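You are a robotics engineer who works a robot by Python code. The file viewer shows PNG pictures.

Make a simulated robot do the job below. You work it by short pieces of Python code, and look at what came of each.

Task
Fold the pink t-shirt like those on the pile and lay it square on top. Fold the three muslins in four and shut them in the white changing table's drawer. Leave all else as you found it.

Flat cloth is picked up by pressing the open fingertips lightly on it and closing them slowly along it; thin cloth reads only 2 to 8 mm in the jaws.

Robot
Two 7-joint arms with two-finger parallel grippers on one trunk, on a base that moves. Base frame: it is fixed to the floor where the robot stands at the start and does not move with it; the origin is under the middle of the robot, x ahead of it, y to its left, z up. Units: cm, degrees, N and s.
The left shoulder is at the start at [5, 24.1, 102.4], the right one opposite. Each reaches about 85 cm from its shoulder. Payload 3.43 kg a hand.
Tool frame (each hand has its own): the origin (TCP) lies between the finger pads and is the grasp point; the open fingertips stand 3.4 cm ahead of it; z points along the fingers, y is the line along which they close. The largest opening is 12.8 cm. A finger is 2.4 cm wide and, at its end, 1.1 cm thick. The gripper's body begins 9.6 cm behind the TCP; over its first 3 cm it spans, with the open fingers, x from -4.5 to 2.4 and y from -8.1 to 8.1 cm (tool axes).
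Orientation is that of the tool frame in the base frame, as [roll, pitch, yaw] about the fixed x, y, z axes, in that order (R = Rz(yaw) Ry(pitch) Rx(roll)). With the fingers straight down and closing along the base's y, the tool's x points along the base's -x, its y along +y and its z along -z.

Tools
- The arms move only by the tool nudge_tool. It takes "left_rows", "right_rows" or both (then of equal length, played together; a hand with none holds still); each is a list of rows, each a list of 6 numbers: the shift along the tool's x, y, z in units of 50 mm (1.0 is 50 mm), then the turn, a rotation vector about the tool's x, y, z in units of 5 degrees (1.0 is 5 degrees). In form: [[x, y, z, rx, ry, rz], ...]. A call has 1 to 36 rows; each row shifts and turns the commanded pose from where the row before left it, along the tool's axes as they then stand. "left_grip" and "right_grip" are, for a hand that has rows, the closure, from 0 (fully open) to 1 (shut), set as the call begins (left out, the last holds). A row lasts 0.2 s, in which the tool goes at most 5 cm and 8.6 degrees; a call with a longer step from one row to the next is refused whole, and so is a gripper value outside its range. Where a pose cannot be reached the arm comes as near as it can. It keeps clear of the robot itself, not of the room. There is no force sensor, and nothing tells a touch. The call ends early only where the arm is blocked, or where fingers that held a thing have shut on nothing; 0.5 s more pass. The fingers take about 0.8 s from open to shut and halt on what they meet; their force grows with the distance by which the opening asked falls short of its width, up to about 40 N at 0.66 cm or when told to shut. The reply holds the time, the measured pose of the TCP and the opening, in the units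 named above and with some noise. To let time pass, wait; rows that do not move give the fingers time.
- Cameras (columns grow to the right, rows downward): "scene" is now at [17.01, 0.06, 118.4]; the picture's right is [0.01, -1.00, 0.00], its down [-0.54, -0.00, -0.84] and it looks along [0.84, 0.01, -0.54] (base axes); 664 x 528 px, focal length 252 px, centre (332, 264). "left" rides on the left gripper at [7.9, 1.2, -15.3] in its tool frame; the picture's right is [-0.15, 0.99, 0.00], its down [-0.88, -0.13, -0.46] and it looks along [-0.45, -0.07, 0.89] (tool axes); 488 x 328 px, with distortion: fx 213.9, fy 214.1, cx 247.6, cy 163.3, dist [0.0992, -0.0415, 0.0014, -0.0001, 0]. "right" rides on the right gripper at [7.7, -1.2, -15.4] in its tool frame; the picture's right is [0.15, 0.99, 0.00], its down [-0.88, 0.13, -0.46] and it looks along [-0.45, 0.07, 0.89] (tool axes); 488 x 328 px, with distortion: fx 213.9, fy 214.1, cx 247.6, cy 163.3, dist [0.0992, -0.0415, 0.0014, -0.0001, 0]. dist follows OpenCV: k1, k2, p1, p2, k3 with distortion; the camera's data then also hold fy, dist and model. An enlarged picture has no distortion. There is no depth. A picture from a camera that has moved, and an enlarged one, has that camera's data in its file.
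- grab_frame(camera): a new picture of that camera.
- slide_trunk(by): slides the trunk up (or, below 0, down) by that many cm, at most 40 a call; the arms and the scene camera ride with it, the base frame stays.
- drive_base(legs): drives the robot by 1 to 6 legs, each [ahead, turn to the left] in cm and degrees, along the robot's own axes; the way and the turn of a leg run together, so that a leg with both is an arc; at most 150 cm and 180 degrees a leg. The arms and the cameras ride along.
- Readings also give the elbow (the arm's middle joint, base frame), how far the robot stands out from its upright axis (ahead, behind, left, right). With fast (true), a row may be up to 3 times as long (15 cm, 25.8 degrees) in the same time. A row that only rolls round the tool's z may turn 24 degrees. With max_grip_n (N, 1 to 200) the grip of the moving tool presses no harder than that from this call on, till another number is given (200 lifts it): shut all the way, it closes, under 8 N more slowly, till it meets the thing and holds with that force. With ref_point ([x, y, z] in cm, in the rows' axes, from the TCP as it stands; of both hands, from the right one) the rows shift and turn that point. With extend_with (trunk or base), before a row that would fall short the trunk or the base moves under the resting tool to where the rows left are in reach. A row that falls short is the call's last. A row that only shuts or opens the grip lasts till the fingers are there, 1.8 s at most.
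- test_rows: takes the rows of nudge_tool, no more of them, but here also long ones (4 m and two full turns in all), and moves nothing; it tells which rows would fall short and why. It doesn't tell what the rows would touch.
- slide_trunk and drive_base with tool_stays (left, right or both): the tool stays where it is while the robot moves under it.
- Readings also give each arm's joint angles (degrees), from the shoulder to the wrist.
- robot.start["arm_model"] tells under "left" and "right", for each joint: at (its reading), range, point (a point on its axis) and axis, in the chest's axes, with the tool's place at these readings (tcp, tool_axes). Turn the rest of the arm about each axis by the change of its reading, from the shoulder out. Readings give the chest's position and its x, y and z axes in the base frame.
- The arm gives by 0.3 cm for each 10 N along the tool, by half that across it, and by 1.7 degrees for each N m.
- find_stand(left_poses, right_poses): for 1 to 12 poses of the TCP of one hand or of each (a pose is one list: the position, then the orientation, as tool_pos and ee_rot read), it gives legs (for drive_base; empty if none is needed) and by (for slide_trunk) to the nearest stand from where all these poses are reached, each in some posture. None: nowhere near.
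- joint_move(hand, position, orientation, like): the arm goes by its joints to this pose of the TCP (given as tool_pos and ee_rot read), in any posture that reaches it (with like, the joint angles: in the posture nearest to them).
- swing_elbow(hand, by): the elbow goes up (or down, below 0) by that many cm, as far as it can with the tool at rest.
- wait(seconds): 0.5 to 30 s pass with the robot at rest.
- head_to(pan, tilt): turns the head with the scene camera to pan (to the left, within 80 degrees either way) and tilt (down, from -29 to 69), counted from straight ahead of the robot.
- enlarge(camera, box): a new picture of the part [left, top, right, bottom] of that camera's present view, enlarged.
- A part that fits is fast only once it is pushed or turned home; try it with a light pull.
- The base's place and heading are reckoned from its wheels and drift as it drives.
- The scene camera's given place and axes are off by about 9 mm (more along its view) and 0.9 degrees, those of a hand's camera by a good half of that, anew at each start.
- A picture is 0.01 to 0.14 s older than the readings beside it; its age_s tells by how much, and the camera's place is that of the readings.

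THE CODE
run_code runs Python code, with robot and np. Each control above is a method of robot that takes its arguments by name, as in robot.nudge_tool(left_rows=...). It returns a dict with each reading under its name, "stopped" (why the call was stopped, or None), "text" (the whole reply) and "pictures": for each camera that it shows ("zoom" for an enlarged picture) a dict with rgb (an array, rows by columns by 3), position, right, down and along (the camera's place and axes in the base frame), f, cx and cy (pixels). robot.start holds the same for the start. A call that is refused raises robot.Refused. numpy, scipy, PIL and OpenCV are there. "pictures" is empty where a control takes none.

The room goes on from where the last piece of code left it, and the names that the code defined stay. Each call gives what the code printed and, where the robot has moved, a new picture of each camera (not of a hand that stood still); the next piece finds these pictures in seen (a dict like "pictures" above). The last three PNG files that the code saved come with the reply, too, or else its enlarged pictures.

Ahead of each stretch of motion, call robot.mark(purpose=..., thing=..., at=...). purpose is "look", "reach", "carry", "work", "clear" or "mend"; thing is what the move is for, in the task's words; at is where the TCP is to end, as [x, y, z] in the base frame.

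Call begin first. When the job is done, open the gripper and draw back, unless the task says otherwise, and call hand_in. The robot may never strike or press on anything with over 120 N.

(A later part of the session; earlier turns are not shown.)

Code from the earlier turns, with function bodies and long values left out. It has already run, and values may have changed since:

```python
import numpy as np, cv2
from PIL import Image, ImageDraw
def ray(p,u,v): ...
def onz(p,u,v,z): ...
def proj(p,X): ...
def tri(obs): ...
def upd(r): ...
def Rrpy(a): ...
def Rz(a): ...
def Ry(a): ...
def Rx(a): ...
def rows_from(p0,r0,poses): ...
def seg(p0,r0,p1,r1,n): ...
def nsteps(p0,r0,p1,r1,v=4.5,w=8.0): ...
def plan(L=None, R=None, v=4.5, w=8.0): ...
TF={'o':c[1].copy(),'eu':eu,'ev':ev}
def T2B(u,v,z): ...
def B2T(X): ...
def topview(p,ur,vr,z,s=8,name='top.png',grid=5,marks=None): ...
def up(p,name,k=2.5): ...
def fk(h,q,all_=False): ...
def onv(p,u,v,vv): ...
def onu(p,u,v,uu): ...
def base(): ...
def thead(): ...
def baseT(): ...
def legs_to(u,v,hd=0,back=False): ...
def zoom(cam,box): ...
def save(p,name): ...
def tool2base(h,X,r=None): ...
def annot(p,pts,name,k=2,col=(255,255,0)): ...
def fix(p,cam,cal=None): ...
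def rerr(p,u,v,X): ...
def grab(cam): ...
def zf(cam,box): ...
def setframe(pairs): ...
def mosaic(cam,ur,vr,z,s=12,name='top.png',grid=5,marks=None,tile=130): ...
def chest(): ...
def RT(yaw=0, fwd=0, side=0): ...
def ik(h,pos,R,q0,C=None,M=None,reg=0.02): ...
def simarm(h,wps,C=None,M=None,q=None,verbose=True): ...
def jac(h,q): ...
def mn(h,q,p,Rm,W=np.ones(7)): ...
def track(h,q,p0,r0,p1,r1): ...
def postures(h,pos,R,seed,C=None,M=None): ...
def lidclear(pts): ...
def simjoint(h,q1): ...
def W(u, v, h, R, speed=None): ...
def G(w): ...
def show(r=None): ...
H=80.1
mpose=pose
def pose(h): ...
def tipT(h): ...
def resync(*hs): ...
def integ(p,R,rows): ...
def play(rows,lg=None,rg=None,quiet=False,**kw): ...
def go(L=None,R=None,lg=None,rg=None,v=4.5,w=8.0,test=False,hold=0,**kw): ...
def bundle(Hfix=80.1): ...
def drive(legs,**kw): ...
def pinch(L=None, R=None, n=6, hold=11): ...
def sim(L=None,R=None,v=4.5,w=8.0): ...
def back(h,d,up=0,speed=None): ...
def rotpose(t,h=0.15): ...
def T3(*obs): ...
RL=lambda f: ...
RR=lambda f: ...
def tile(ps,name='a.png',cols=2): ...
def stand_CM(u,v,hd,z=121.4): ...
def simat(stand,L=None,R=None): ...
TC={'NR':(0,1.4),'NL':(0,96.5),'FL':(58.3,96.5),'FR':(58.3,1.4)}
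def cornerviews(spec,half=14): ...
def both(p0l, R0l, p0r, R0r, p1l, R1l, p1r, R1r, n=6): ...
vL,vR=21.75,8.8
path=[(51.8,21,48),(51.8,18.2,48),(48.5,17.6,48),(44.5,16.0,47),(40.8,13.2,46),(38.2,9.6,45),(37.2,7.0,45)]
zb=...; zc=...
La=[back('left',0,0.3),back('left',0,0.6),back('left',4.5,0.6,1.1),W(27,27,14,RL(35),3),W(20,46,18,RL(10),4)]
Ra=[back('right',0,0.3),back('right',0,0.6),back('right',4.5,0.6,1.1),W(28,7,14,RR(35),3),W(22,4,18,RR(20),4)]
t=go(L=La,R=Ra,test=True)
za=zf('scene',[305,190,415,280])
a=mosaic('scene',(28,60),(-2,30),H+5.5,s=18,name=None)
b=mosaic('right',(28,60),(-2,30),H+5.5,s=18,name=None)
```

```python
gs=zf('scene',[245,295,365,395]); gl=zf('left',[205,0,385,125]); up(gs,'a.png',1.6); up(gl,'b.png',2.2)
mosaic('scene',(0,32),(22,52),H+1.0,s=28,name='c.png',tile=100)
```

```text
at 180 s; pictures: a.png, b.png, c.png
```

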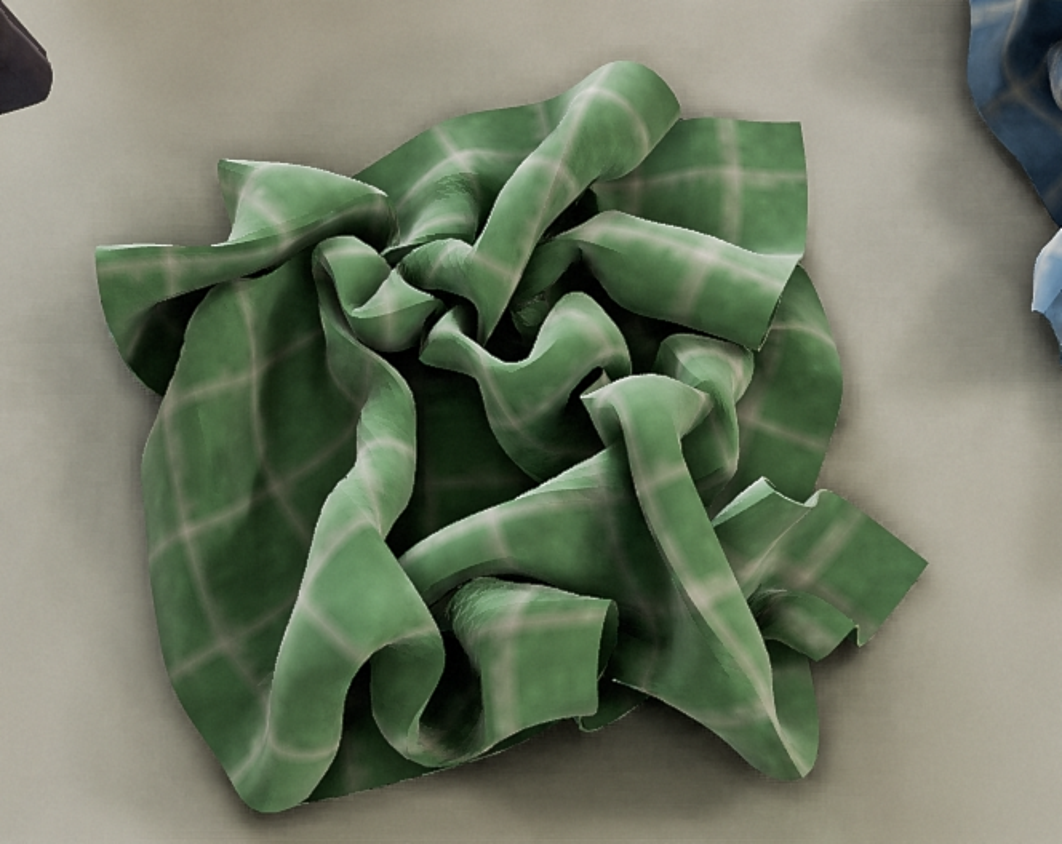

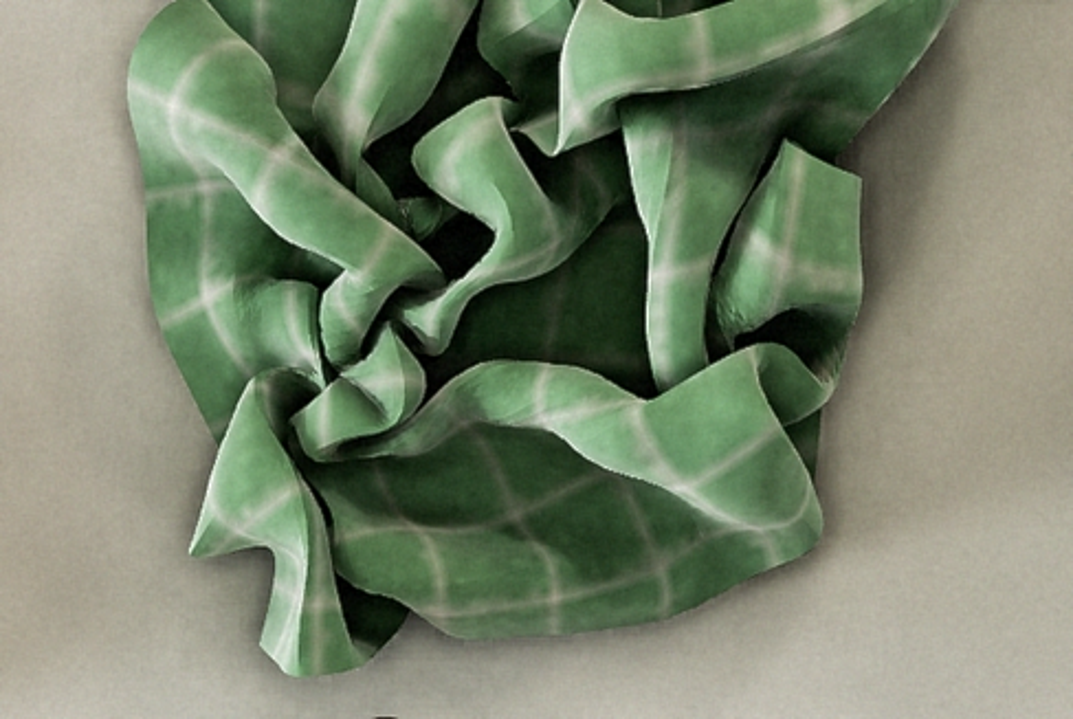

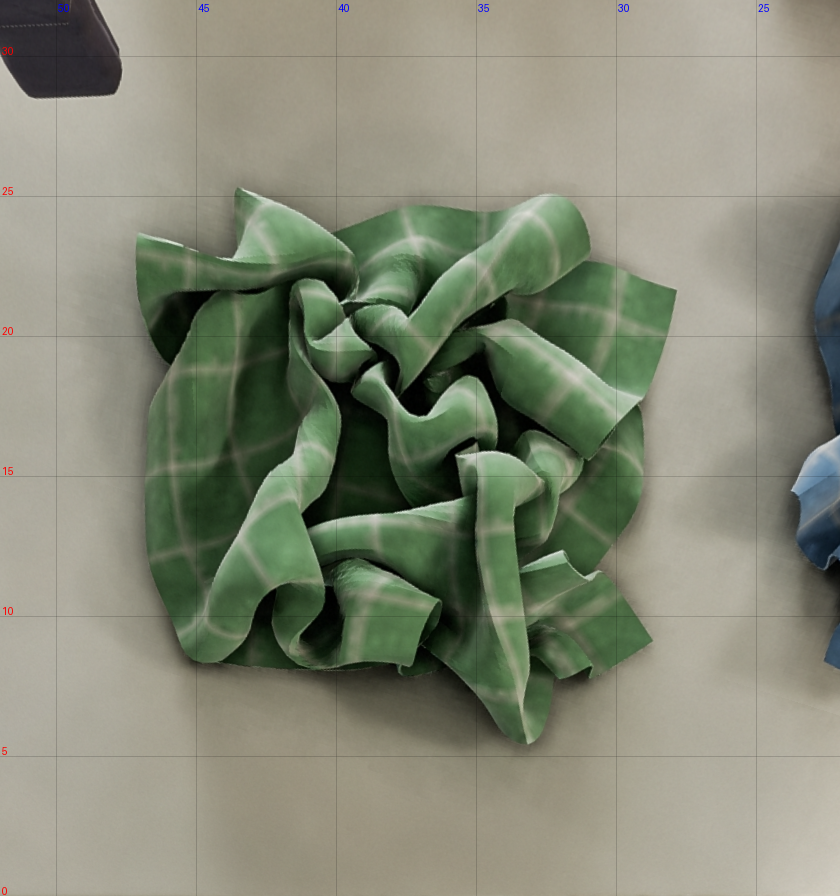

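```python
for k,a,b in [('C4',(221,160),(189,555)),('C4 line x',(268,215),(245,525)),('edge knee',(229,240),(272,548)),('left tip',(97,247),(260,643)),('far hump',(385,195),(287,368)),('C3?',(597,712),(862,180)),('C3b',(612,600),(786,141))]:
    print(k,T3((gs,a[0]/1.6,a[1]/1.6),(gl,b[0]/2.2,b[1]/2.2)))
print('C1',B2T(onz(gs,801/1.6,123/1.6,H+.2)),'C2',B2T(onz(gs,927/1.6,563/1.6,H+.2)))
mosaic('scene',(0,32),(-2,28),H+1.0,s=26,name='a.png',tile=100)
mosaic('scene',(29,60),(23,53),H+1.0,s=26,name='b.png',tile=100)
mosaic('left',(29,60),(23,53),H+1.0,s=26,name='c.png',tile=100)
```

```text
C4 (array([24.94, 43.44,  1.6 ]), 0.02)
C4 line x (array([23.51, 42.75,  0.54]), 0.17)
edge knee (array([22.71, 43.61,  1.21]), 0.04)
left tip (array([23.37, 46.5 ,  1.48]), 0.49)
far hump (array([21.18, 39.33,  4.1 ]), 0.03)
C3? (array([ 8.11, 37.31,  1.54]), 0.01)
C3b (array([ 9.97, 36.41,  3.  ]), 0.02)
C1 [22.05 27.67 80.3 ] C2 [ 9.39 28.59 80.3 ]
at 180 s; pictures: a.png, b.png, c.png
```

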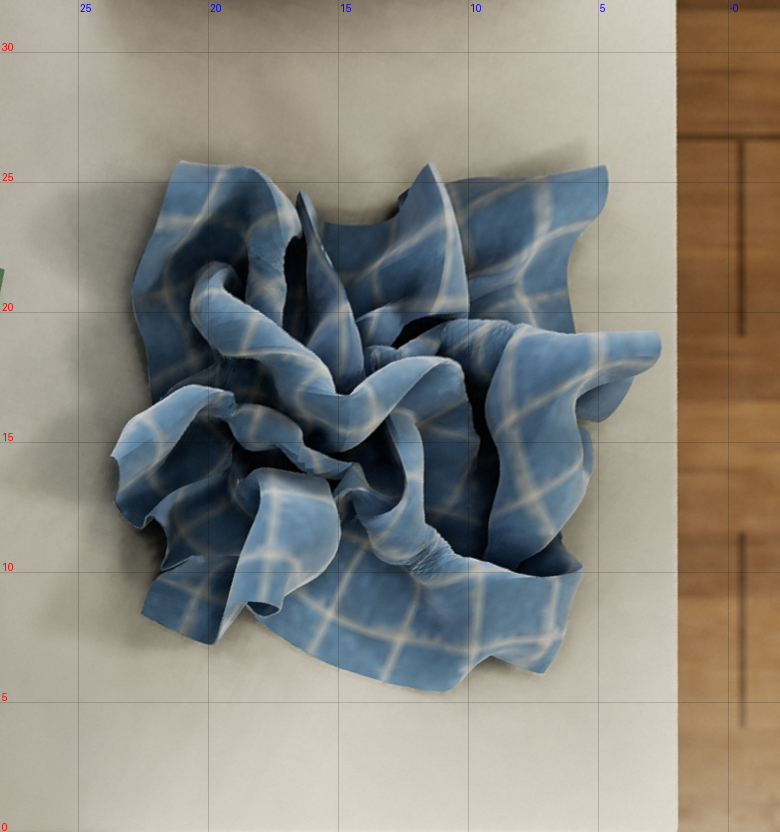

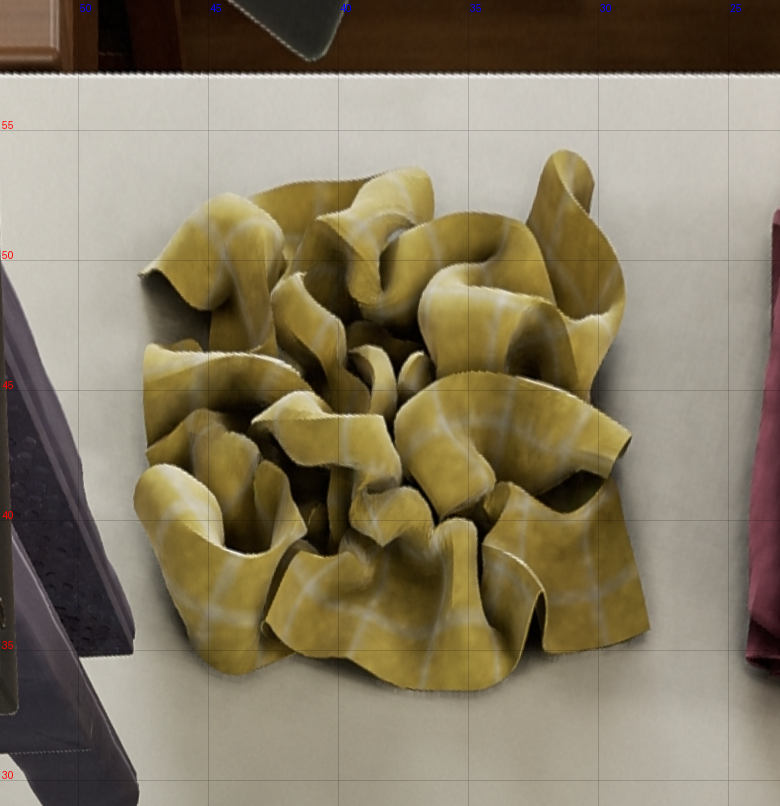

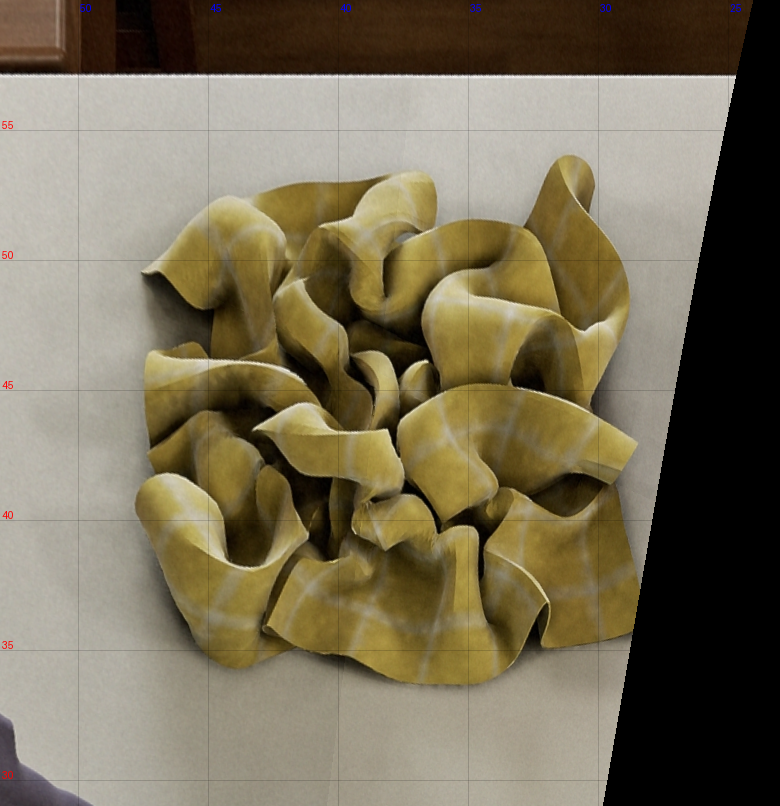

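```python
robot.mark(purpose='reach',thing='green muslin',at=list(W(21.5,29.3,0,RT(90))[0]))
r=drive([[-8.5,23.2]])
CV=cornerviews([('scene','NR'),('scene','FL'),('scene','FR'),('scene','NL')],half=28)
```

```text
t 181.4 stopped None
  left tip [ 7.68 63.35 17.99] w 2.6 q [ 120   50 -114  135  -88   75   15] elbow [ -5.  92. 131.]
  right tip [26.04 25.59 17.95] w 2.56 q [ 94  51 -91 100  88 -71 -63] elbow [ -3.  -2. 123.]
base (array([-28.71,  45.25]), np.float64(-0.07682423044949083)) [58.0, 28.0, 53.0, 53.0]
at 181 s; pictures: scene, right, left, a.png
```

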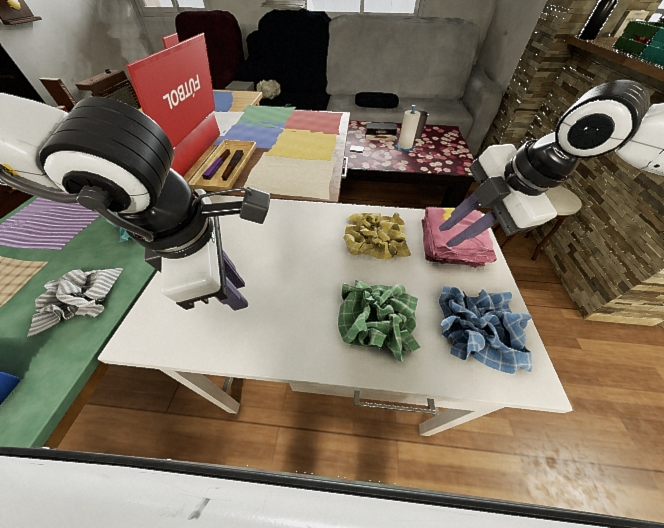

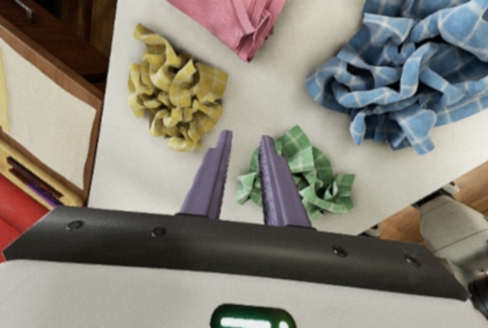

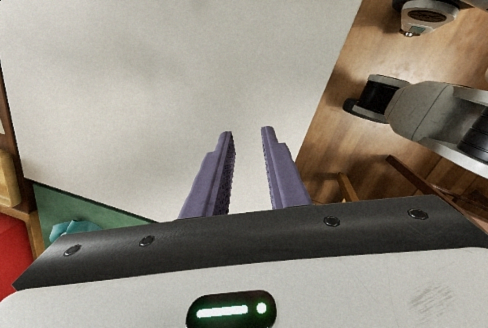

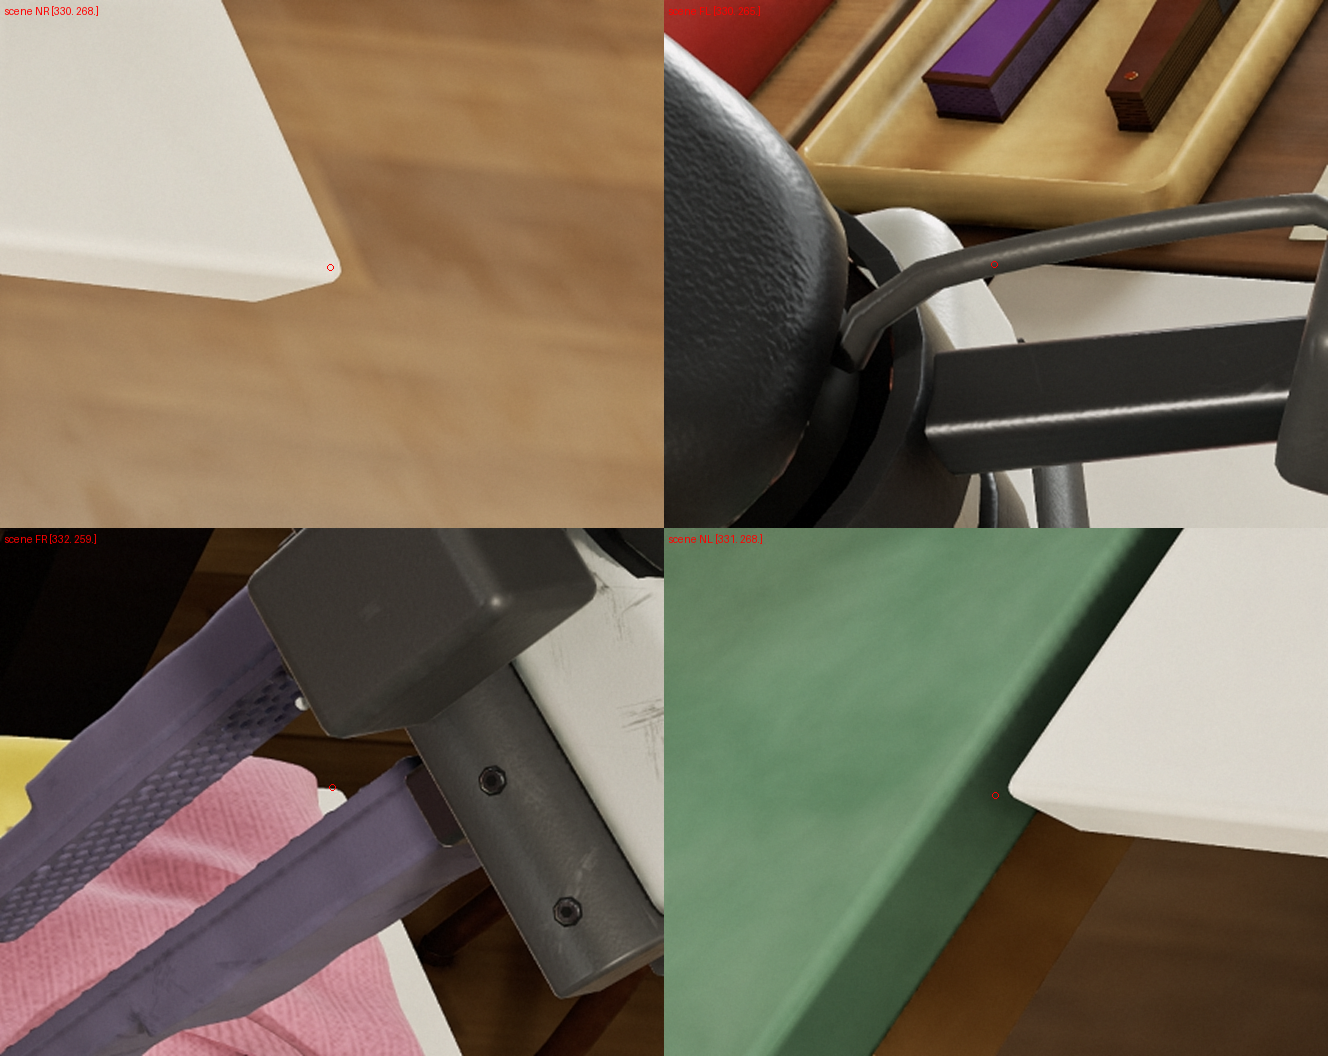

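```python
setframe([(onz(CV['scene','NR'],341,270,H),TC['NR']),(onz(CV['scene','FR'],344,789-528,H),TC['FR']),(onz(CV['scene','NL'],1008-664,788-528,H),TC['NL'])]); print(baseT()); resync()
La=[W(20,47,11,RT(55)),W(24,42.3,6,RT(48),2.5)]
Ra=[W(23,28.5,10,RT(93,3)),W(21.55,29.3,5,RT(90,-2),2.5)]
sim(La,Ra); t=go(L=La,R=Ra,test=True)
if 'every row' in t['text']:
    r=go(L=La,R=Ra,lg=G(3.4),rg=G(3.3),max_grip_n=200)
    zb=zf('left',[160,60,340,190]);zc=zf('right',[160,70,340,200]); up(zb,'b.png',2);up(zc,'c.png',2)
```

```text
heading -13.782333666642401 resid [array([0.03, 0.  ]), array([-0.  , -0.04]), array([-0.03,  0.04])]
(array([-28.79,  45.37]), np.float64(0.08233366664240194))
l [20.  47.  94.5] q [  99   10 -109   80  -78   75  -58] err 0.0 elbow [  7.  73. 125.] wrist [ 20.  47. 118.] lid 25.6
l [24.  42.3 89.5] q [  91   -3 -109   57  -79   74  -74] err 0.0 elbow [  7.  66. 121.] wrist [ 24.  42. 113.] lid 34.9
r [22.8 28.5 93.5] q [ 90  35 -98  90  88 -81 -37] err 0.0 elbow [  3.   5. 121.] wrist [ 22.  28. 117.] 
r [21.7 29.3 88.5] q [ 85  32 -99  85  88 -79 -36] err 0.0 elbow [  4.   7. 118.] wrist [ 22.  29. 112.] 
12 rows: every row is in reach
t 184.3 stopped None
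  left tip [23.82 42.32  6.06] w 3.4 q [  90   -3 -108   57  -79   75  -74] elbow [  7.  66. 121.]
  right tip [21.52 29.33  5.04] w 3.28 q [ 85  32 -99  85  88 -79 -36] elbow [  4.   7. 118.]
at 184 s; pictures: scene, right, left, b.png, c.png
```

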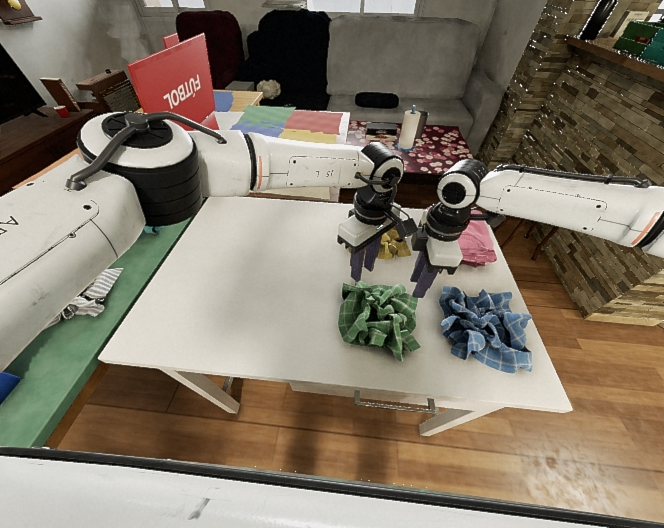

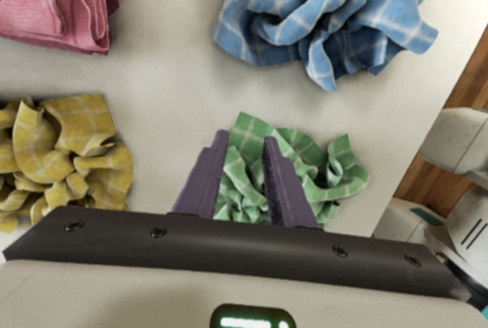

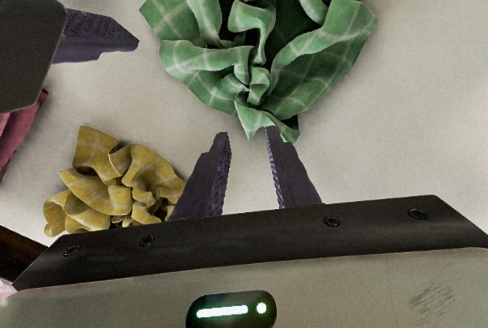

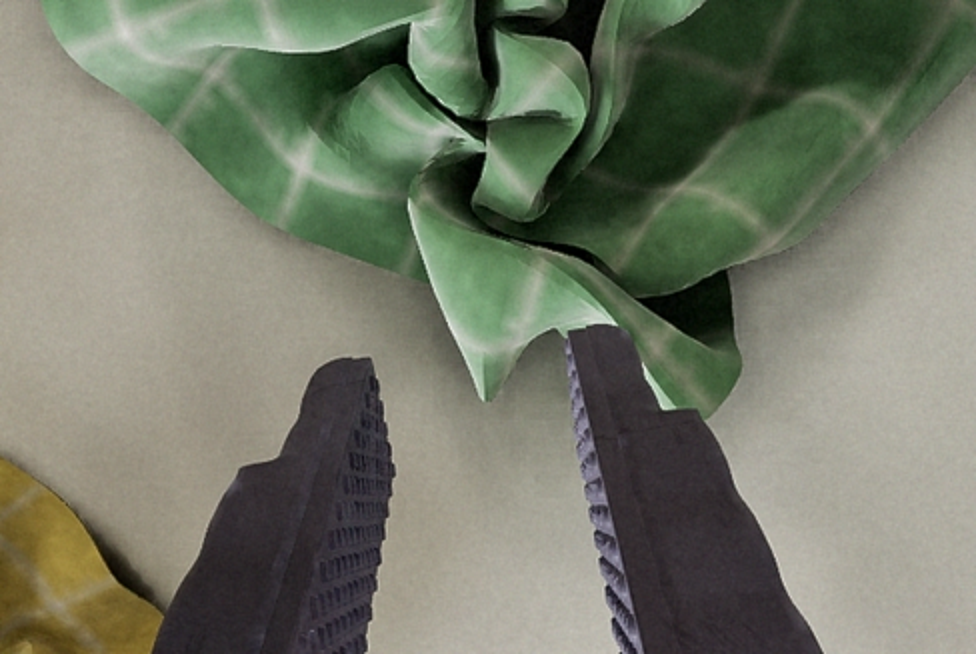

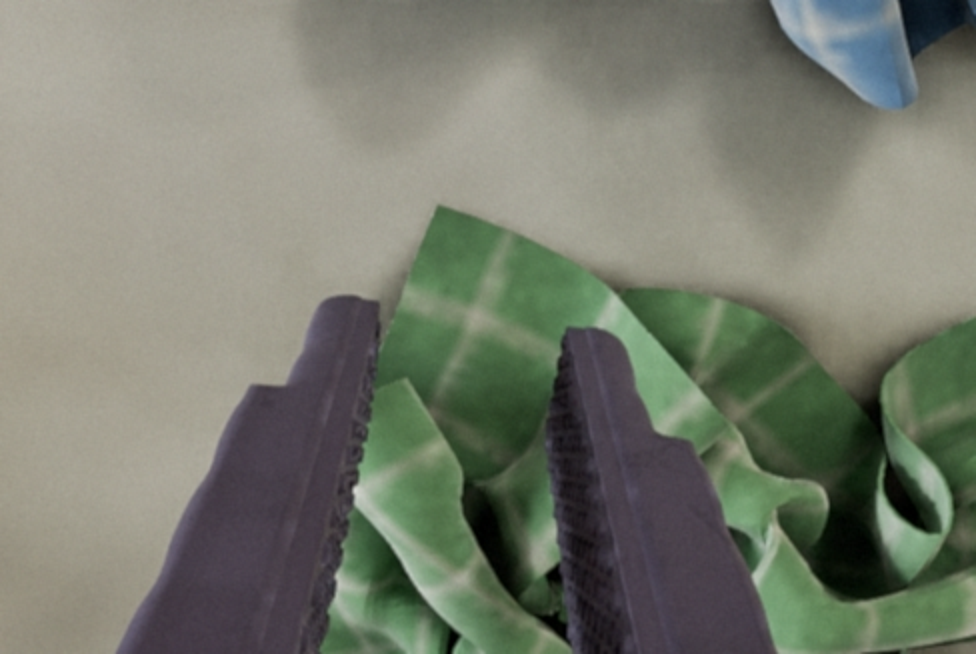

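```python
def foot(p,wps,name,k=2):
    I=Image.fromarray(p['rgb']).resize((int(p['rgb'].shape[1]*k),int(p['rgb'].shape[0]*k)),Image.BICUBIC); d=ImageDraw.Draw(I)
    for (wp,w) in wps:
        for s in (-1,1):
            P=[wp[0]+wp[1].apply([x,s*y,3.4]) for x,y in [(-1.2,w/2),(1.2,w/2),(1.2,w/2+1.1),(-1.2,w/2+1.1),(-1.2,w/2)]]
            d.line([tuple(q) for q in proj(p,P)*k],fill=(255,0,0),width=2)
    if name: I.save(name)
    return I
print(T3((zb,486/2,402/2),(gs,221/1.6,160/1.6)), B2T(onz(zb,486/2,402/2,H+1.6)), B2T(onz(zc,439/2,206/2,H+.1)))
foot(zb,[(W(24,42.3,0.5,RT(48)),3.4)],'b.png');foot(zc,[(W(21.4,29.2,0,RT(90)),3.3)],'c.png')
```

```text
(array([25.27, 43.69,  0.82]), 0.12) [24.99 43.4  81.7 ] [22.16 27.68 80.2 ]
at 184 s; pictures: b.png, c.png
```

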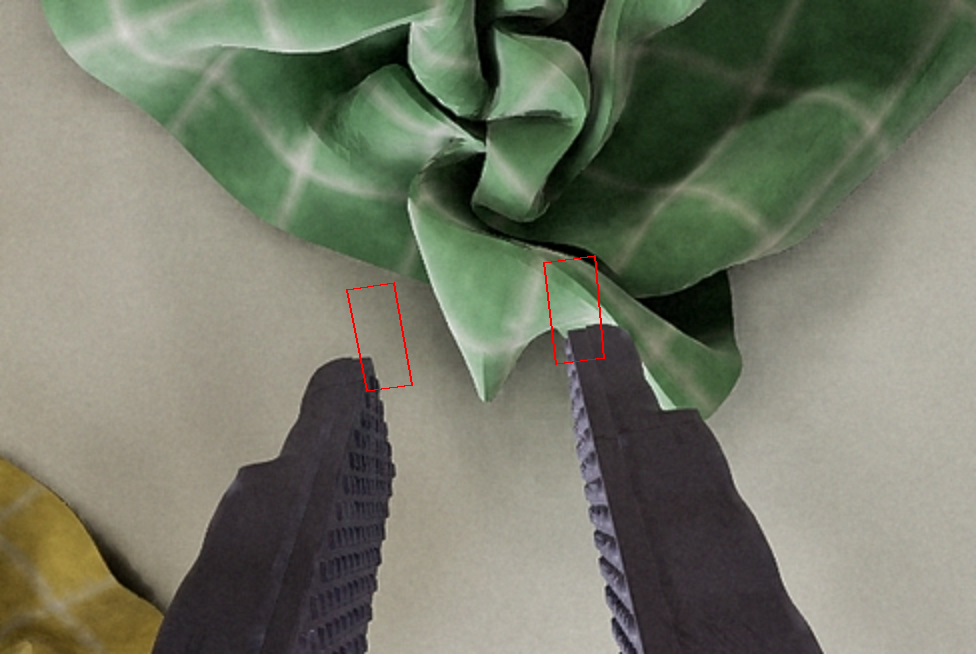

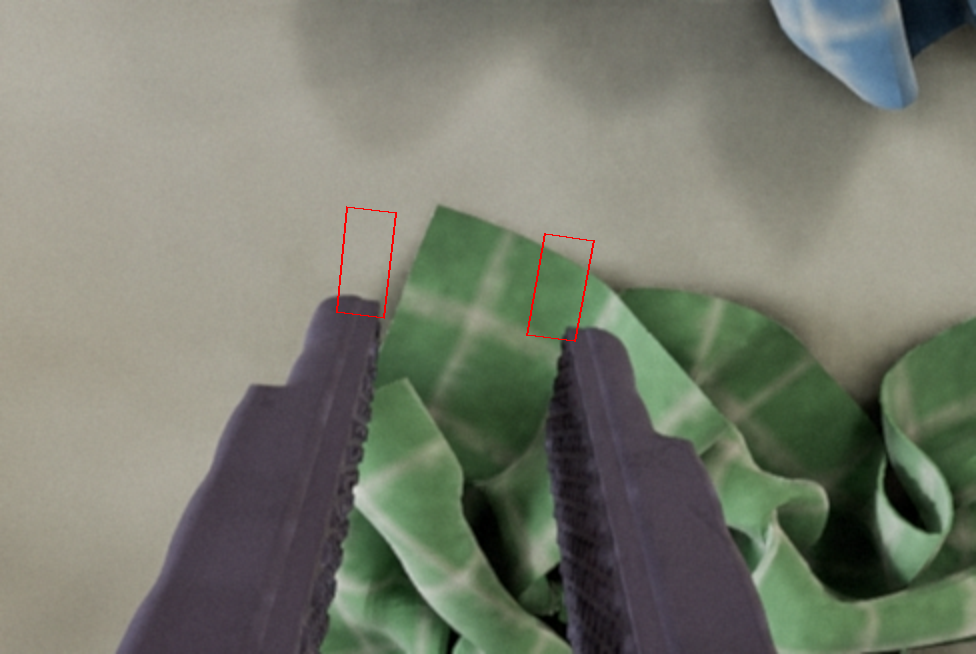

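```python
La=[W(24.7,42.2,2.5,RT(48),1.5),W(24.7,42.2,-0.15,RT(48),0.9)]
Ra=[W(21.45,29.5,2.0,RT(90,-2),1.5),W(21.45,29.5,-0.22,RT(90,-2),0.9)]
r=go(L=La,R=Ra)
a=zoom('left',[170,80,330,190]);b=zoom('right',[170,80,330,190])
r=pinch(True,True,hold=9,n=6)
c=zoom('left',[170,80,330,190]);d=zoom('right',[170,80,330,190]); tile([a,b,c,d])
```

```text
t 185.7 stopped None
  left tip [24.6  42.21  0.05] w 3.4 q [  83   -7 -110   48  -82   71  -78] elbow [  6.  64. 117.]
  right tip [21.51 29.59  0.05] w 3.28 q [  80   30 -100   81   85  -74  -37] elbow [  4.   8. 116.]
t 192.6 stopped None
  left tip [24.59 42.25  0.05] w 1.04 q [  83   -6 -110   48  -82   70  -78] elbow [  6.  64. 117.]
  right tip [21.54 29.61  0.02] w 0.0 q [  80   30 -100   81   84  -75  -37] elbow [  4.   8. 116.]
at 193 s; pictures: scene, right, left, a.png
```

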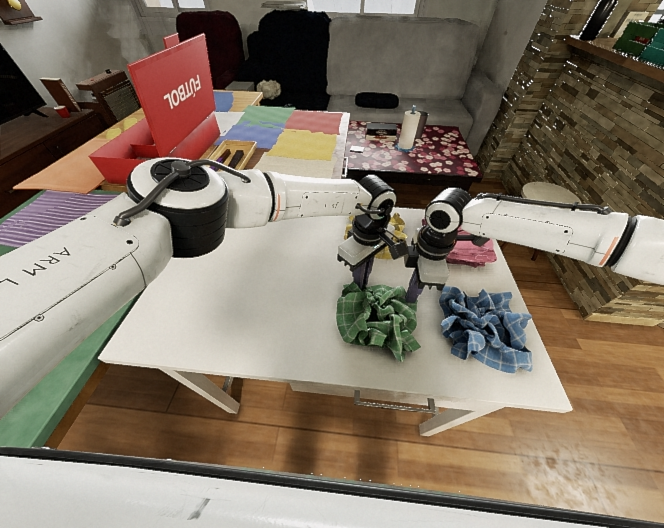

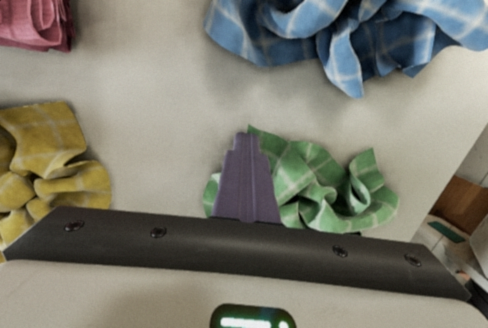

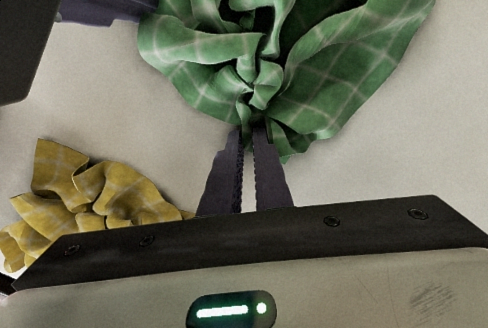

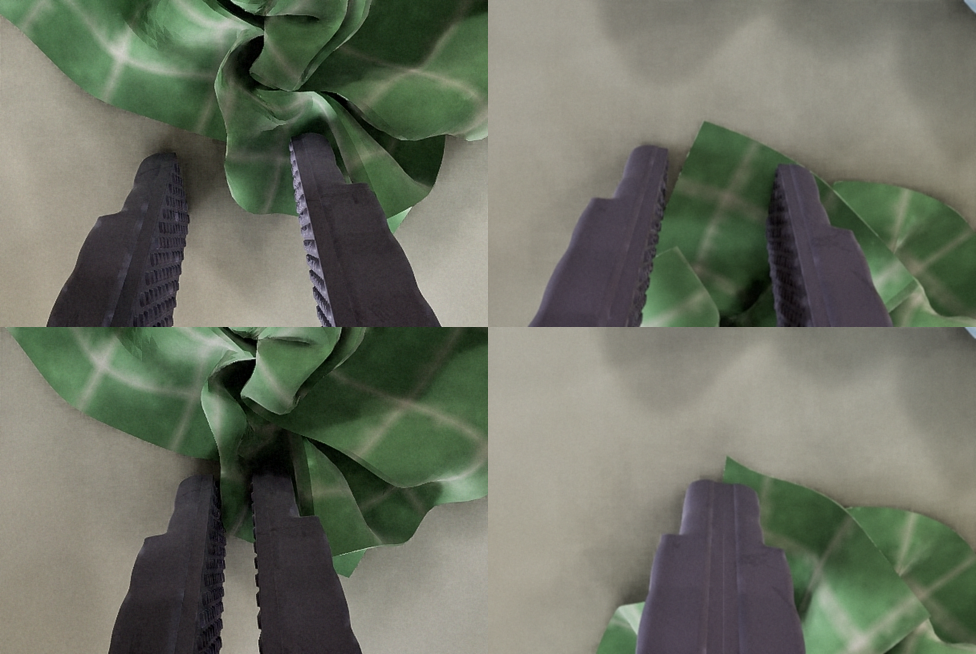

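```python
def leans(h):
    z=mpose(h)[1].apply([0,0,1]); return np.degrees(np.arcsin([z@TF['eu'],z@TF['ev']])).round(2)
print(leans('left'),leans('right'),B2T(onz(zf('right',[170,80,330,190]),726-488,457-327,H+.1)))
robot.mark(purpose='mend',thing='green muslin',at=list(W(21,29.5,0,RT(90))[0]))
r=go(R=[W(21.2,29.5,1.2,RT(90,-1),1.0)])
r=go(R=[W(20.8,29.5,1.2,RT(90,-0.4),0.2),W(20.8,29.5,-0.2,RT(90,-0.4),0.7)],rg=G(3.2),max_grip_n=200)
print(leans('right')); b=zoom('right',[170,80,330,190])
r=pinch(True,True,hold=9,n=7.5)
c=zoom('left',[170,80,330,190]);d=zoom('right',[170,80,330,190]); tile([a,b,c,d])
```

```text
[ 0.16 -0.28] [-1.7 -0.2] [21.55 27.71 80.2 ]
t 194.0 stopped None
  left tip [24.6  42.24  0.04] w 1.04 q [  83   -6 -110   48  -82   70  -78] elbow [  6.  64. 117.]
  right tip [21.22 29.48  1.2 ] w 0.0 q [  81   31 -100   84   84  -75  -35] elbow [  3.   7. 116.]
t 195.6 stopped None
  left tip [24.58 42.24  0.05] w 1.04 q [  83   -6 -111   48  -82   70  -78] elbow [  6.  64. 117.]
  right tip [20.74 29.54  0.06] w 3.2 q [  80   31 -102   85   83  -73  -34] elbow [  3.   7. 116.]
[-0.4 -0. ]
t 202.5 stopped None
  left tip [24.58 42.25  0.05] w 1.04 q [  83   -6 -110   48  -82   70  -78] elbow [  6.  64. 117.]
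  right tip [20.75 29.57  0.04] w 0.0 q [  80   32 -101   85   83  -73  -34] elbow [  3.   7. 116.]
at 203 s; pictures: scene, right, a.png
```

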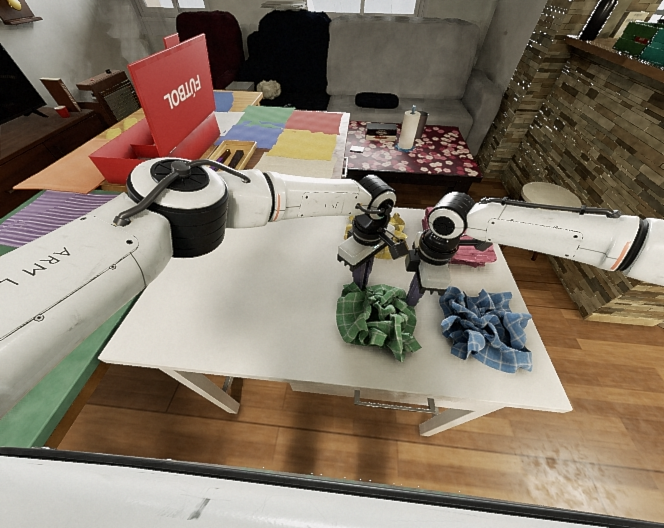

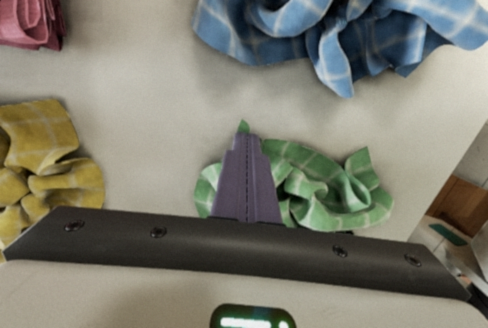

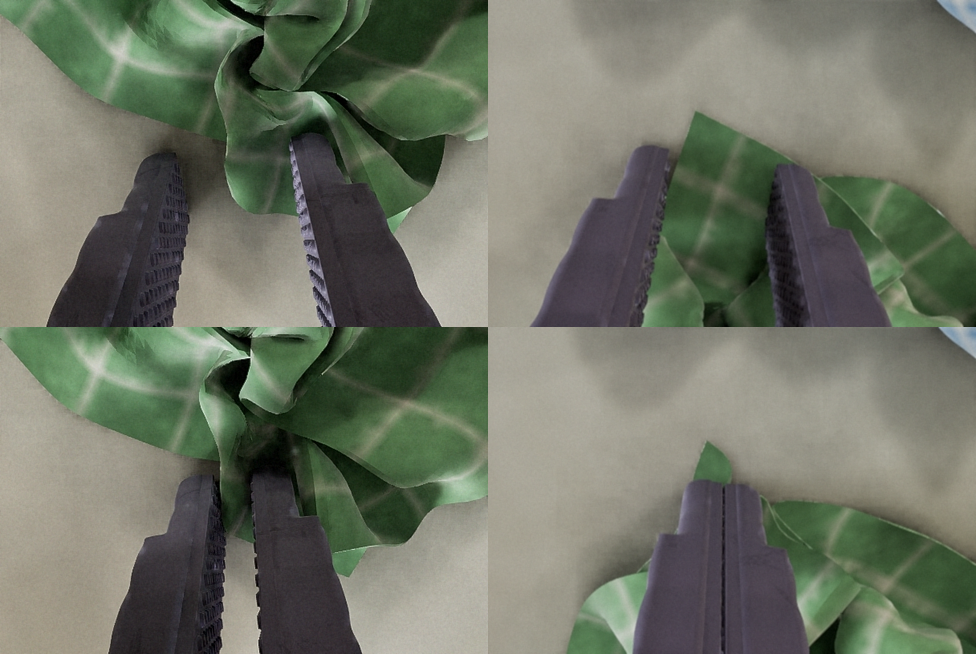

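```python
r=go(L=[W(24.7,42.2,0.15,RT(48),0.3)],R=[W(20.8,29.5,0.1,RT(90),0.3)],lg=1,rg=1,max_grip_n=15,hold=4)
r=go(L=[W(24.5,42.6,5,RT(55),1.5)],R=[W(21,29,5,RT(90),1.5)])
c=zf('left',[150,50,350,190]);d=zf('right',[150,70,350,210]); e=zf('scene',[320,250,440,370]); tile([c,d],'a.png'); up(e,'b.png',1.3)
```

```text
t 203.8 stopped None
  left tip [24.61 42.19  0.27] w 0.2 q [  83   -6 -110   48  -82   71  -78] elbow [  6.  64. 117.]
  right tip [20.75 29.45  0.08] w 0.0 q [  80   32 -101   86   83  -73  -34] elbow [  3.   7. 116.]
t 205.4 stopped None
  left tip [24.44 42.6   5.06] w 0.2 q [  89   -4 -108   55  -80   74  -68] elbow [  7.  66. 120.]
  right tip [20.9  28.95  5.02] w 0.0 q [ 85  34 -99  90  86 -78 -34] elbow [  3.   6. 118.]
at 205 s; pictures: scene, right, left, a.png, b.png
```

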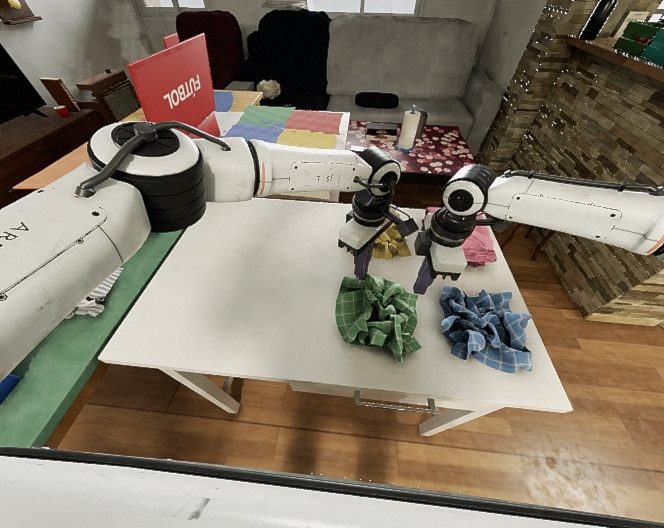

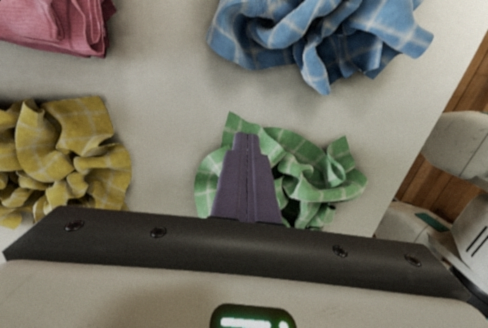

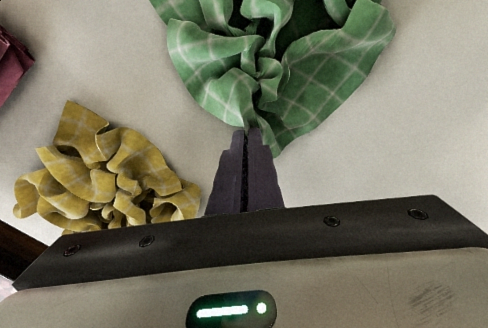

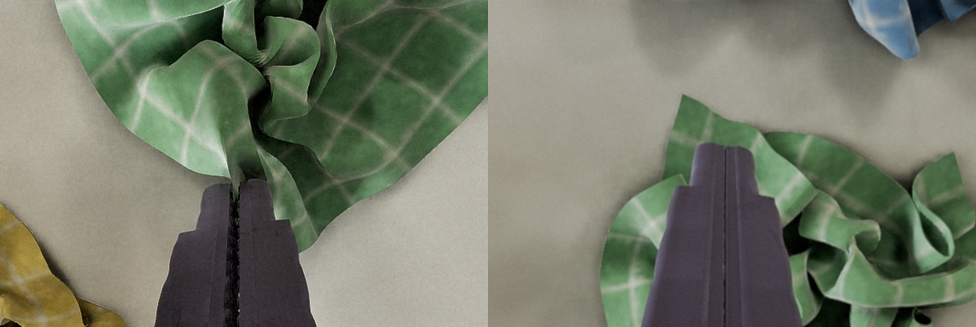

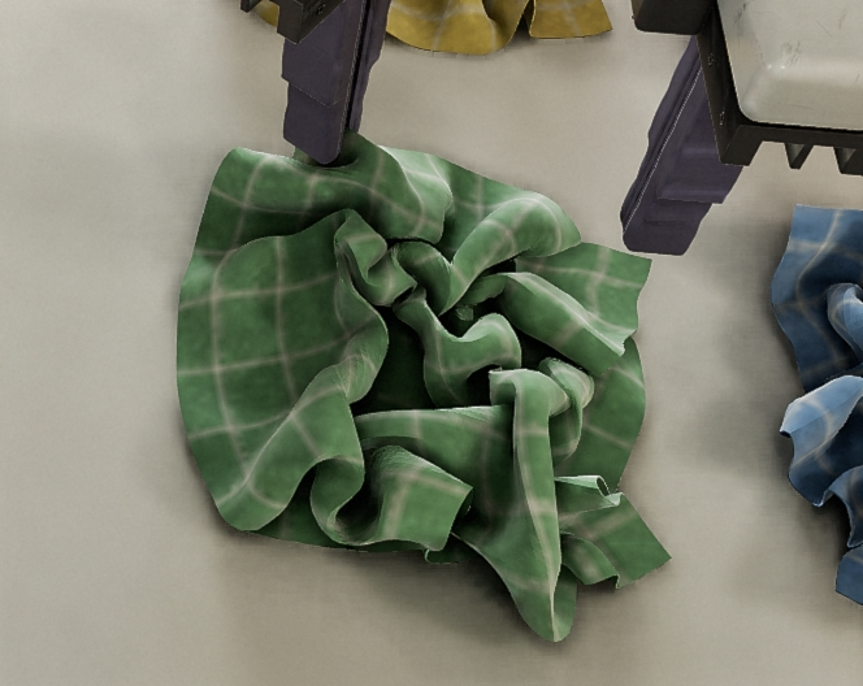

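```python
robot.mark(purpose='work',thing='green muslin',at=list(W(18,50,46,RT(90,35))[0]))
La=[W(22,44,18,RT(70,8),3),W(19,48,34,RT(85,22),3),W(18,50,47,RT(90,35),3)]
Ra=[W(20,24,12,RT(90,0,15)),W(18,22,16,RT(90,0,40)),W(17,24,17,RT(90,0,58))]
sim(La,Ra); t=go(L=La,R=Ra,test=True)
if 'every row' in t['text']:
    r=go(L=La,R=Ra,rg=G(5.5),lg=1,max_grip_n=25,hold=2)
```

```text
l [ 21.5  44.  101.5] q [ 106    6 -105   80  -79   78  -39] err 0.0 elbow [  6.  71. 129.] wrist [ 18.  44. 125.] lid 35.0
l [ 17.7  48.  117.3] q [126  17 -98  98 -77  84 -16] err 0.0 elbow [  1.  77. 139.] wrist [  9.  48. 139.] lid 34.6
l [ 16.   50.  129.9] q [139  21 -93  97 -77  90 -14] err 0.0 elbow [ -4.  79. 144.] wrist [  3.  50. 149.] lid 34.5
r [20.  23.1 95.4] q [ 87  53 -91  95  99 -77 -48] err 0.0 elbow [ -3.  -2. 120.] wrist [ 20.  17. 118.] 
r [18.  19.8 98.7] q [ 78  67 -82  92 123 -71 -72] err 0.0 elbow [-10.  -6. 119.] wrist [ 18.   5. 117.] 
r [17.  21.1 98.9] q [ 68  69 -79  89 142 -68 -88] err 0.0 elbow [-11.  -7. 117.] wrist [ 17.   1. 111.] 
16 rows: every row is in reach
t 209.2 stopped None
  left tip [17.93 50.02 46.98] w 0.2 q [140  21 -94  98 -76  90 -14] elbow [ -5.  79. 144.]
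  right tip [17.   23.94 16.97] w 5.52 q [ 68  69 -78  88 142 -69 -88] elbow [-11.  -7. 117.]
at 209 s; pictures: scene, right, left
```

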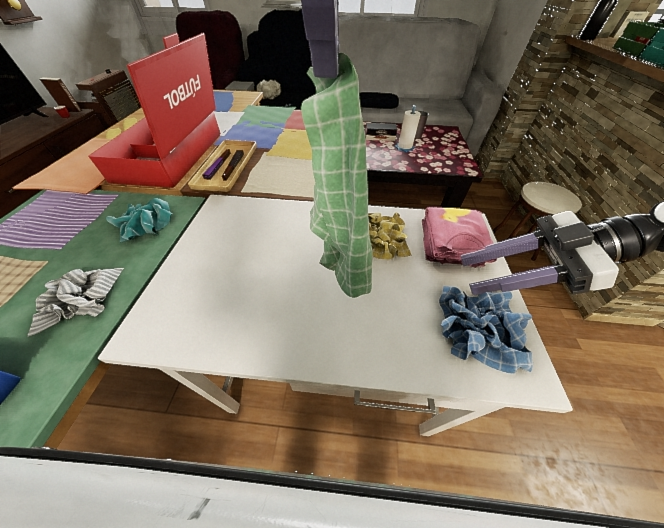

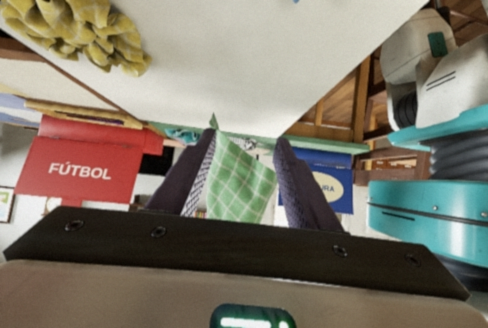

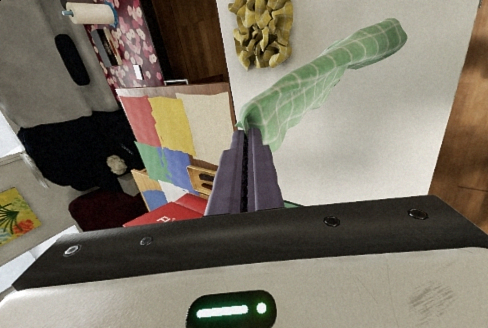

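```python
r=upd(robot.wait(seconds=1.5))
za=zf('scene',[270,170,420,310]);za2=zf('scene',[270,40,420,180]);zb=zf('left',[220,0,430,170]);zc=zf('right',[160,95,340,230])
tile([za2,za],'a.png');up(zb,'b.png',2);up(zc,'c.png',2)
```

```text
at 215 s; pictures: scene, a.png, b.png, c.png
```

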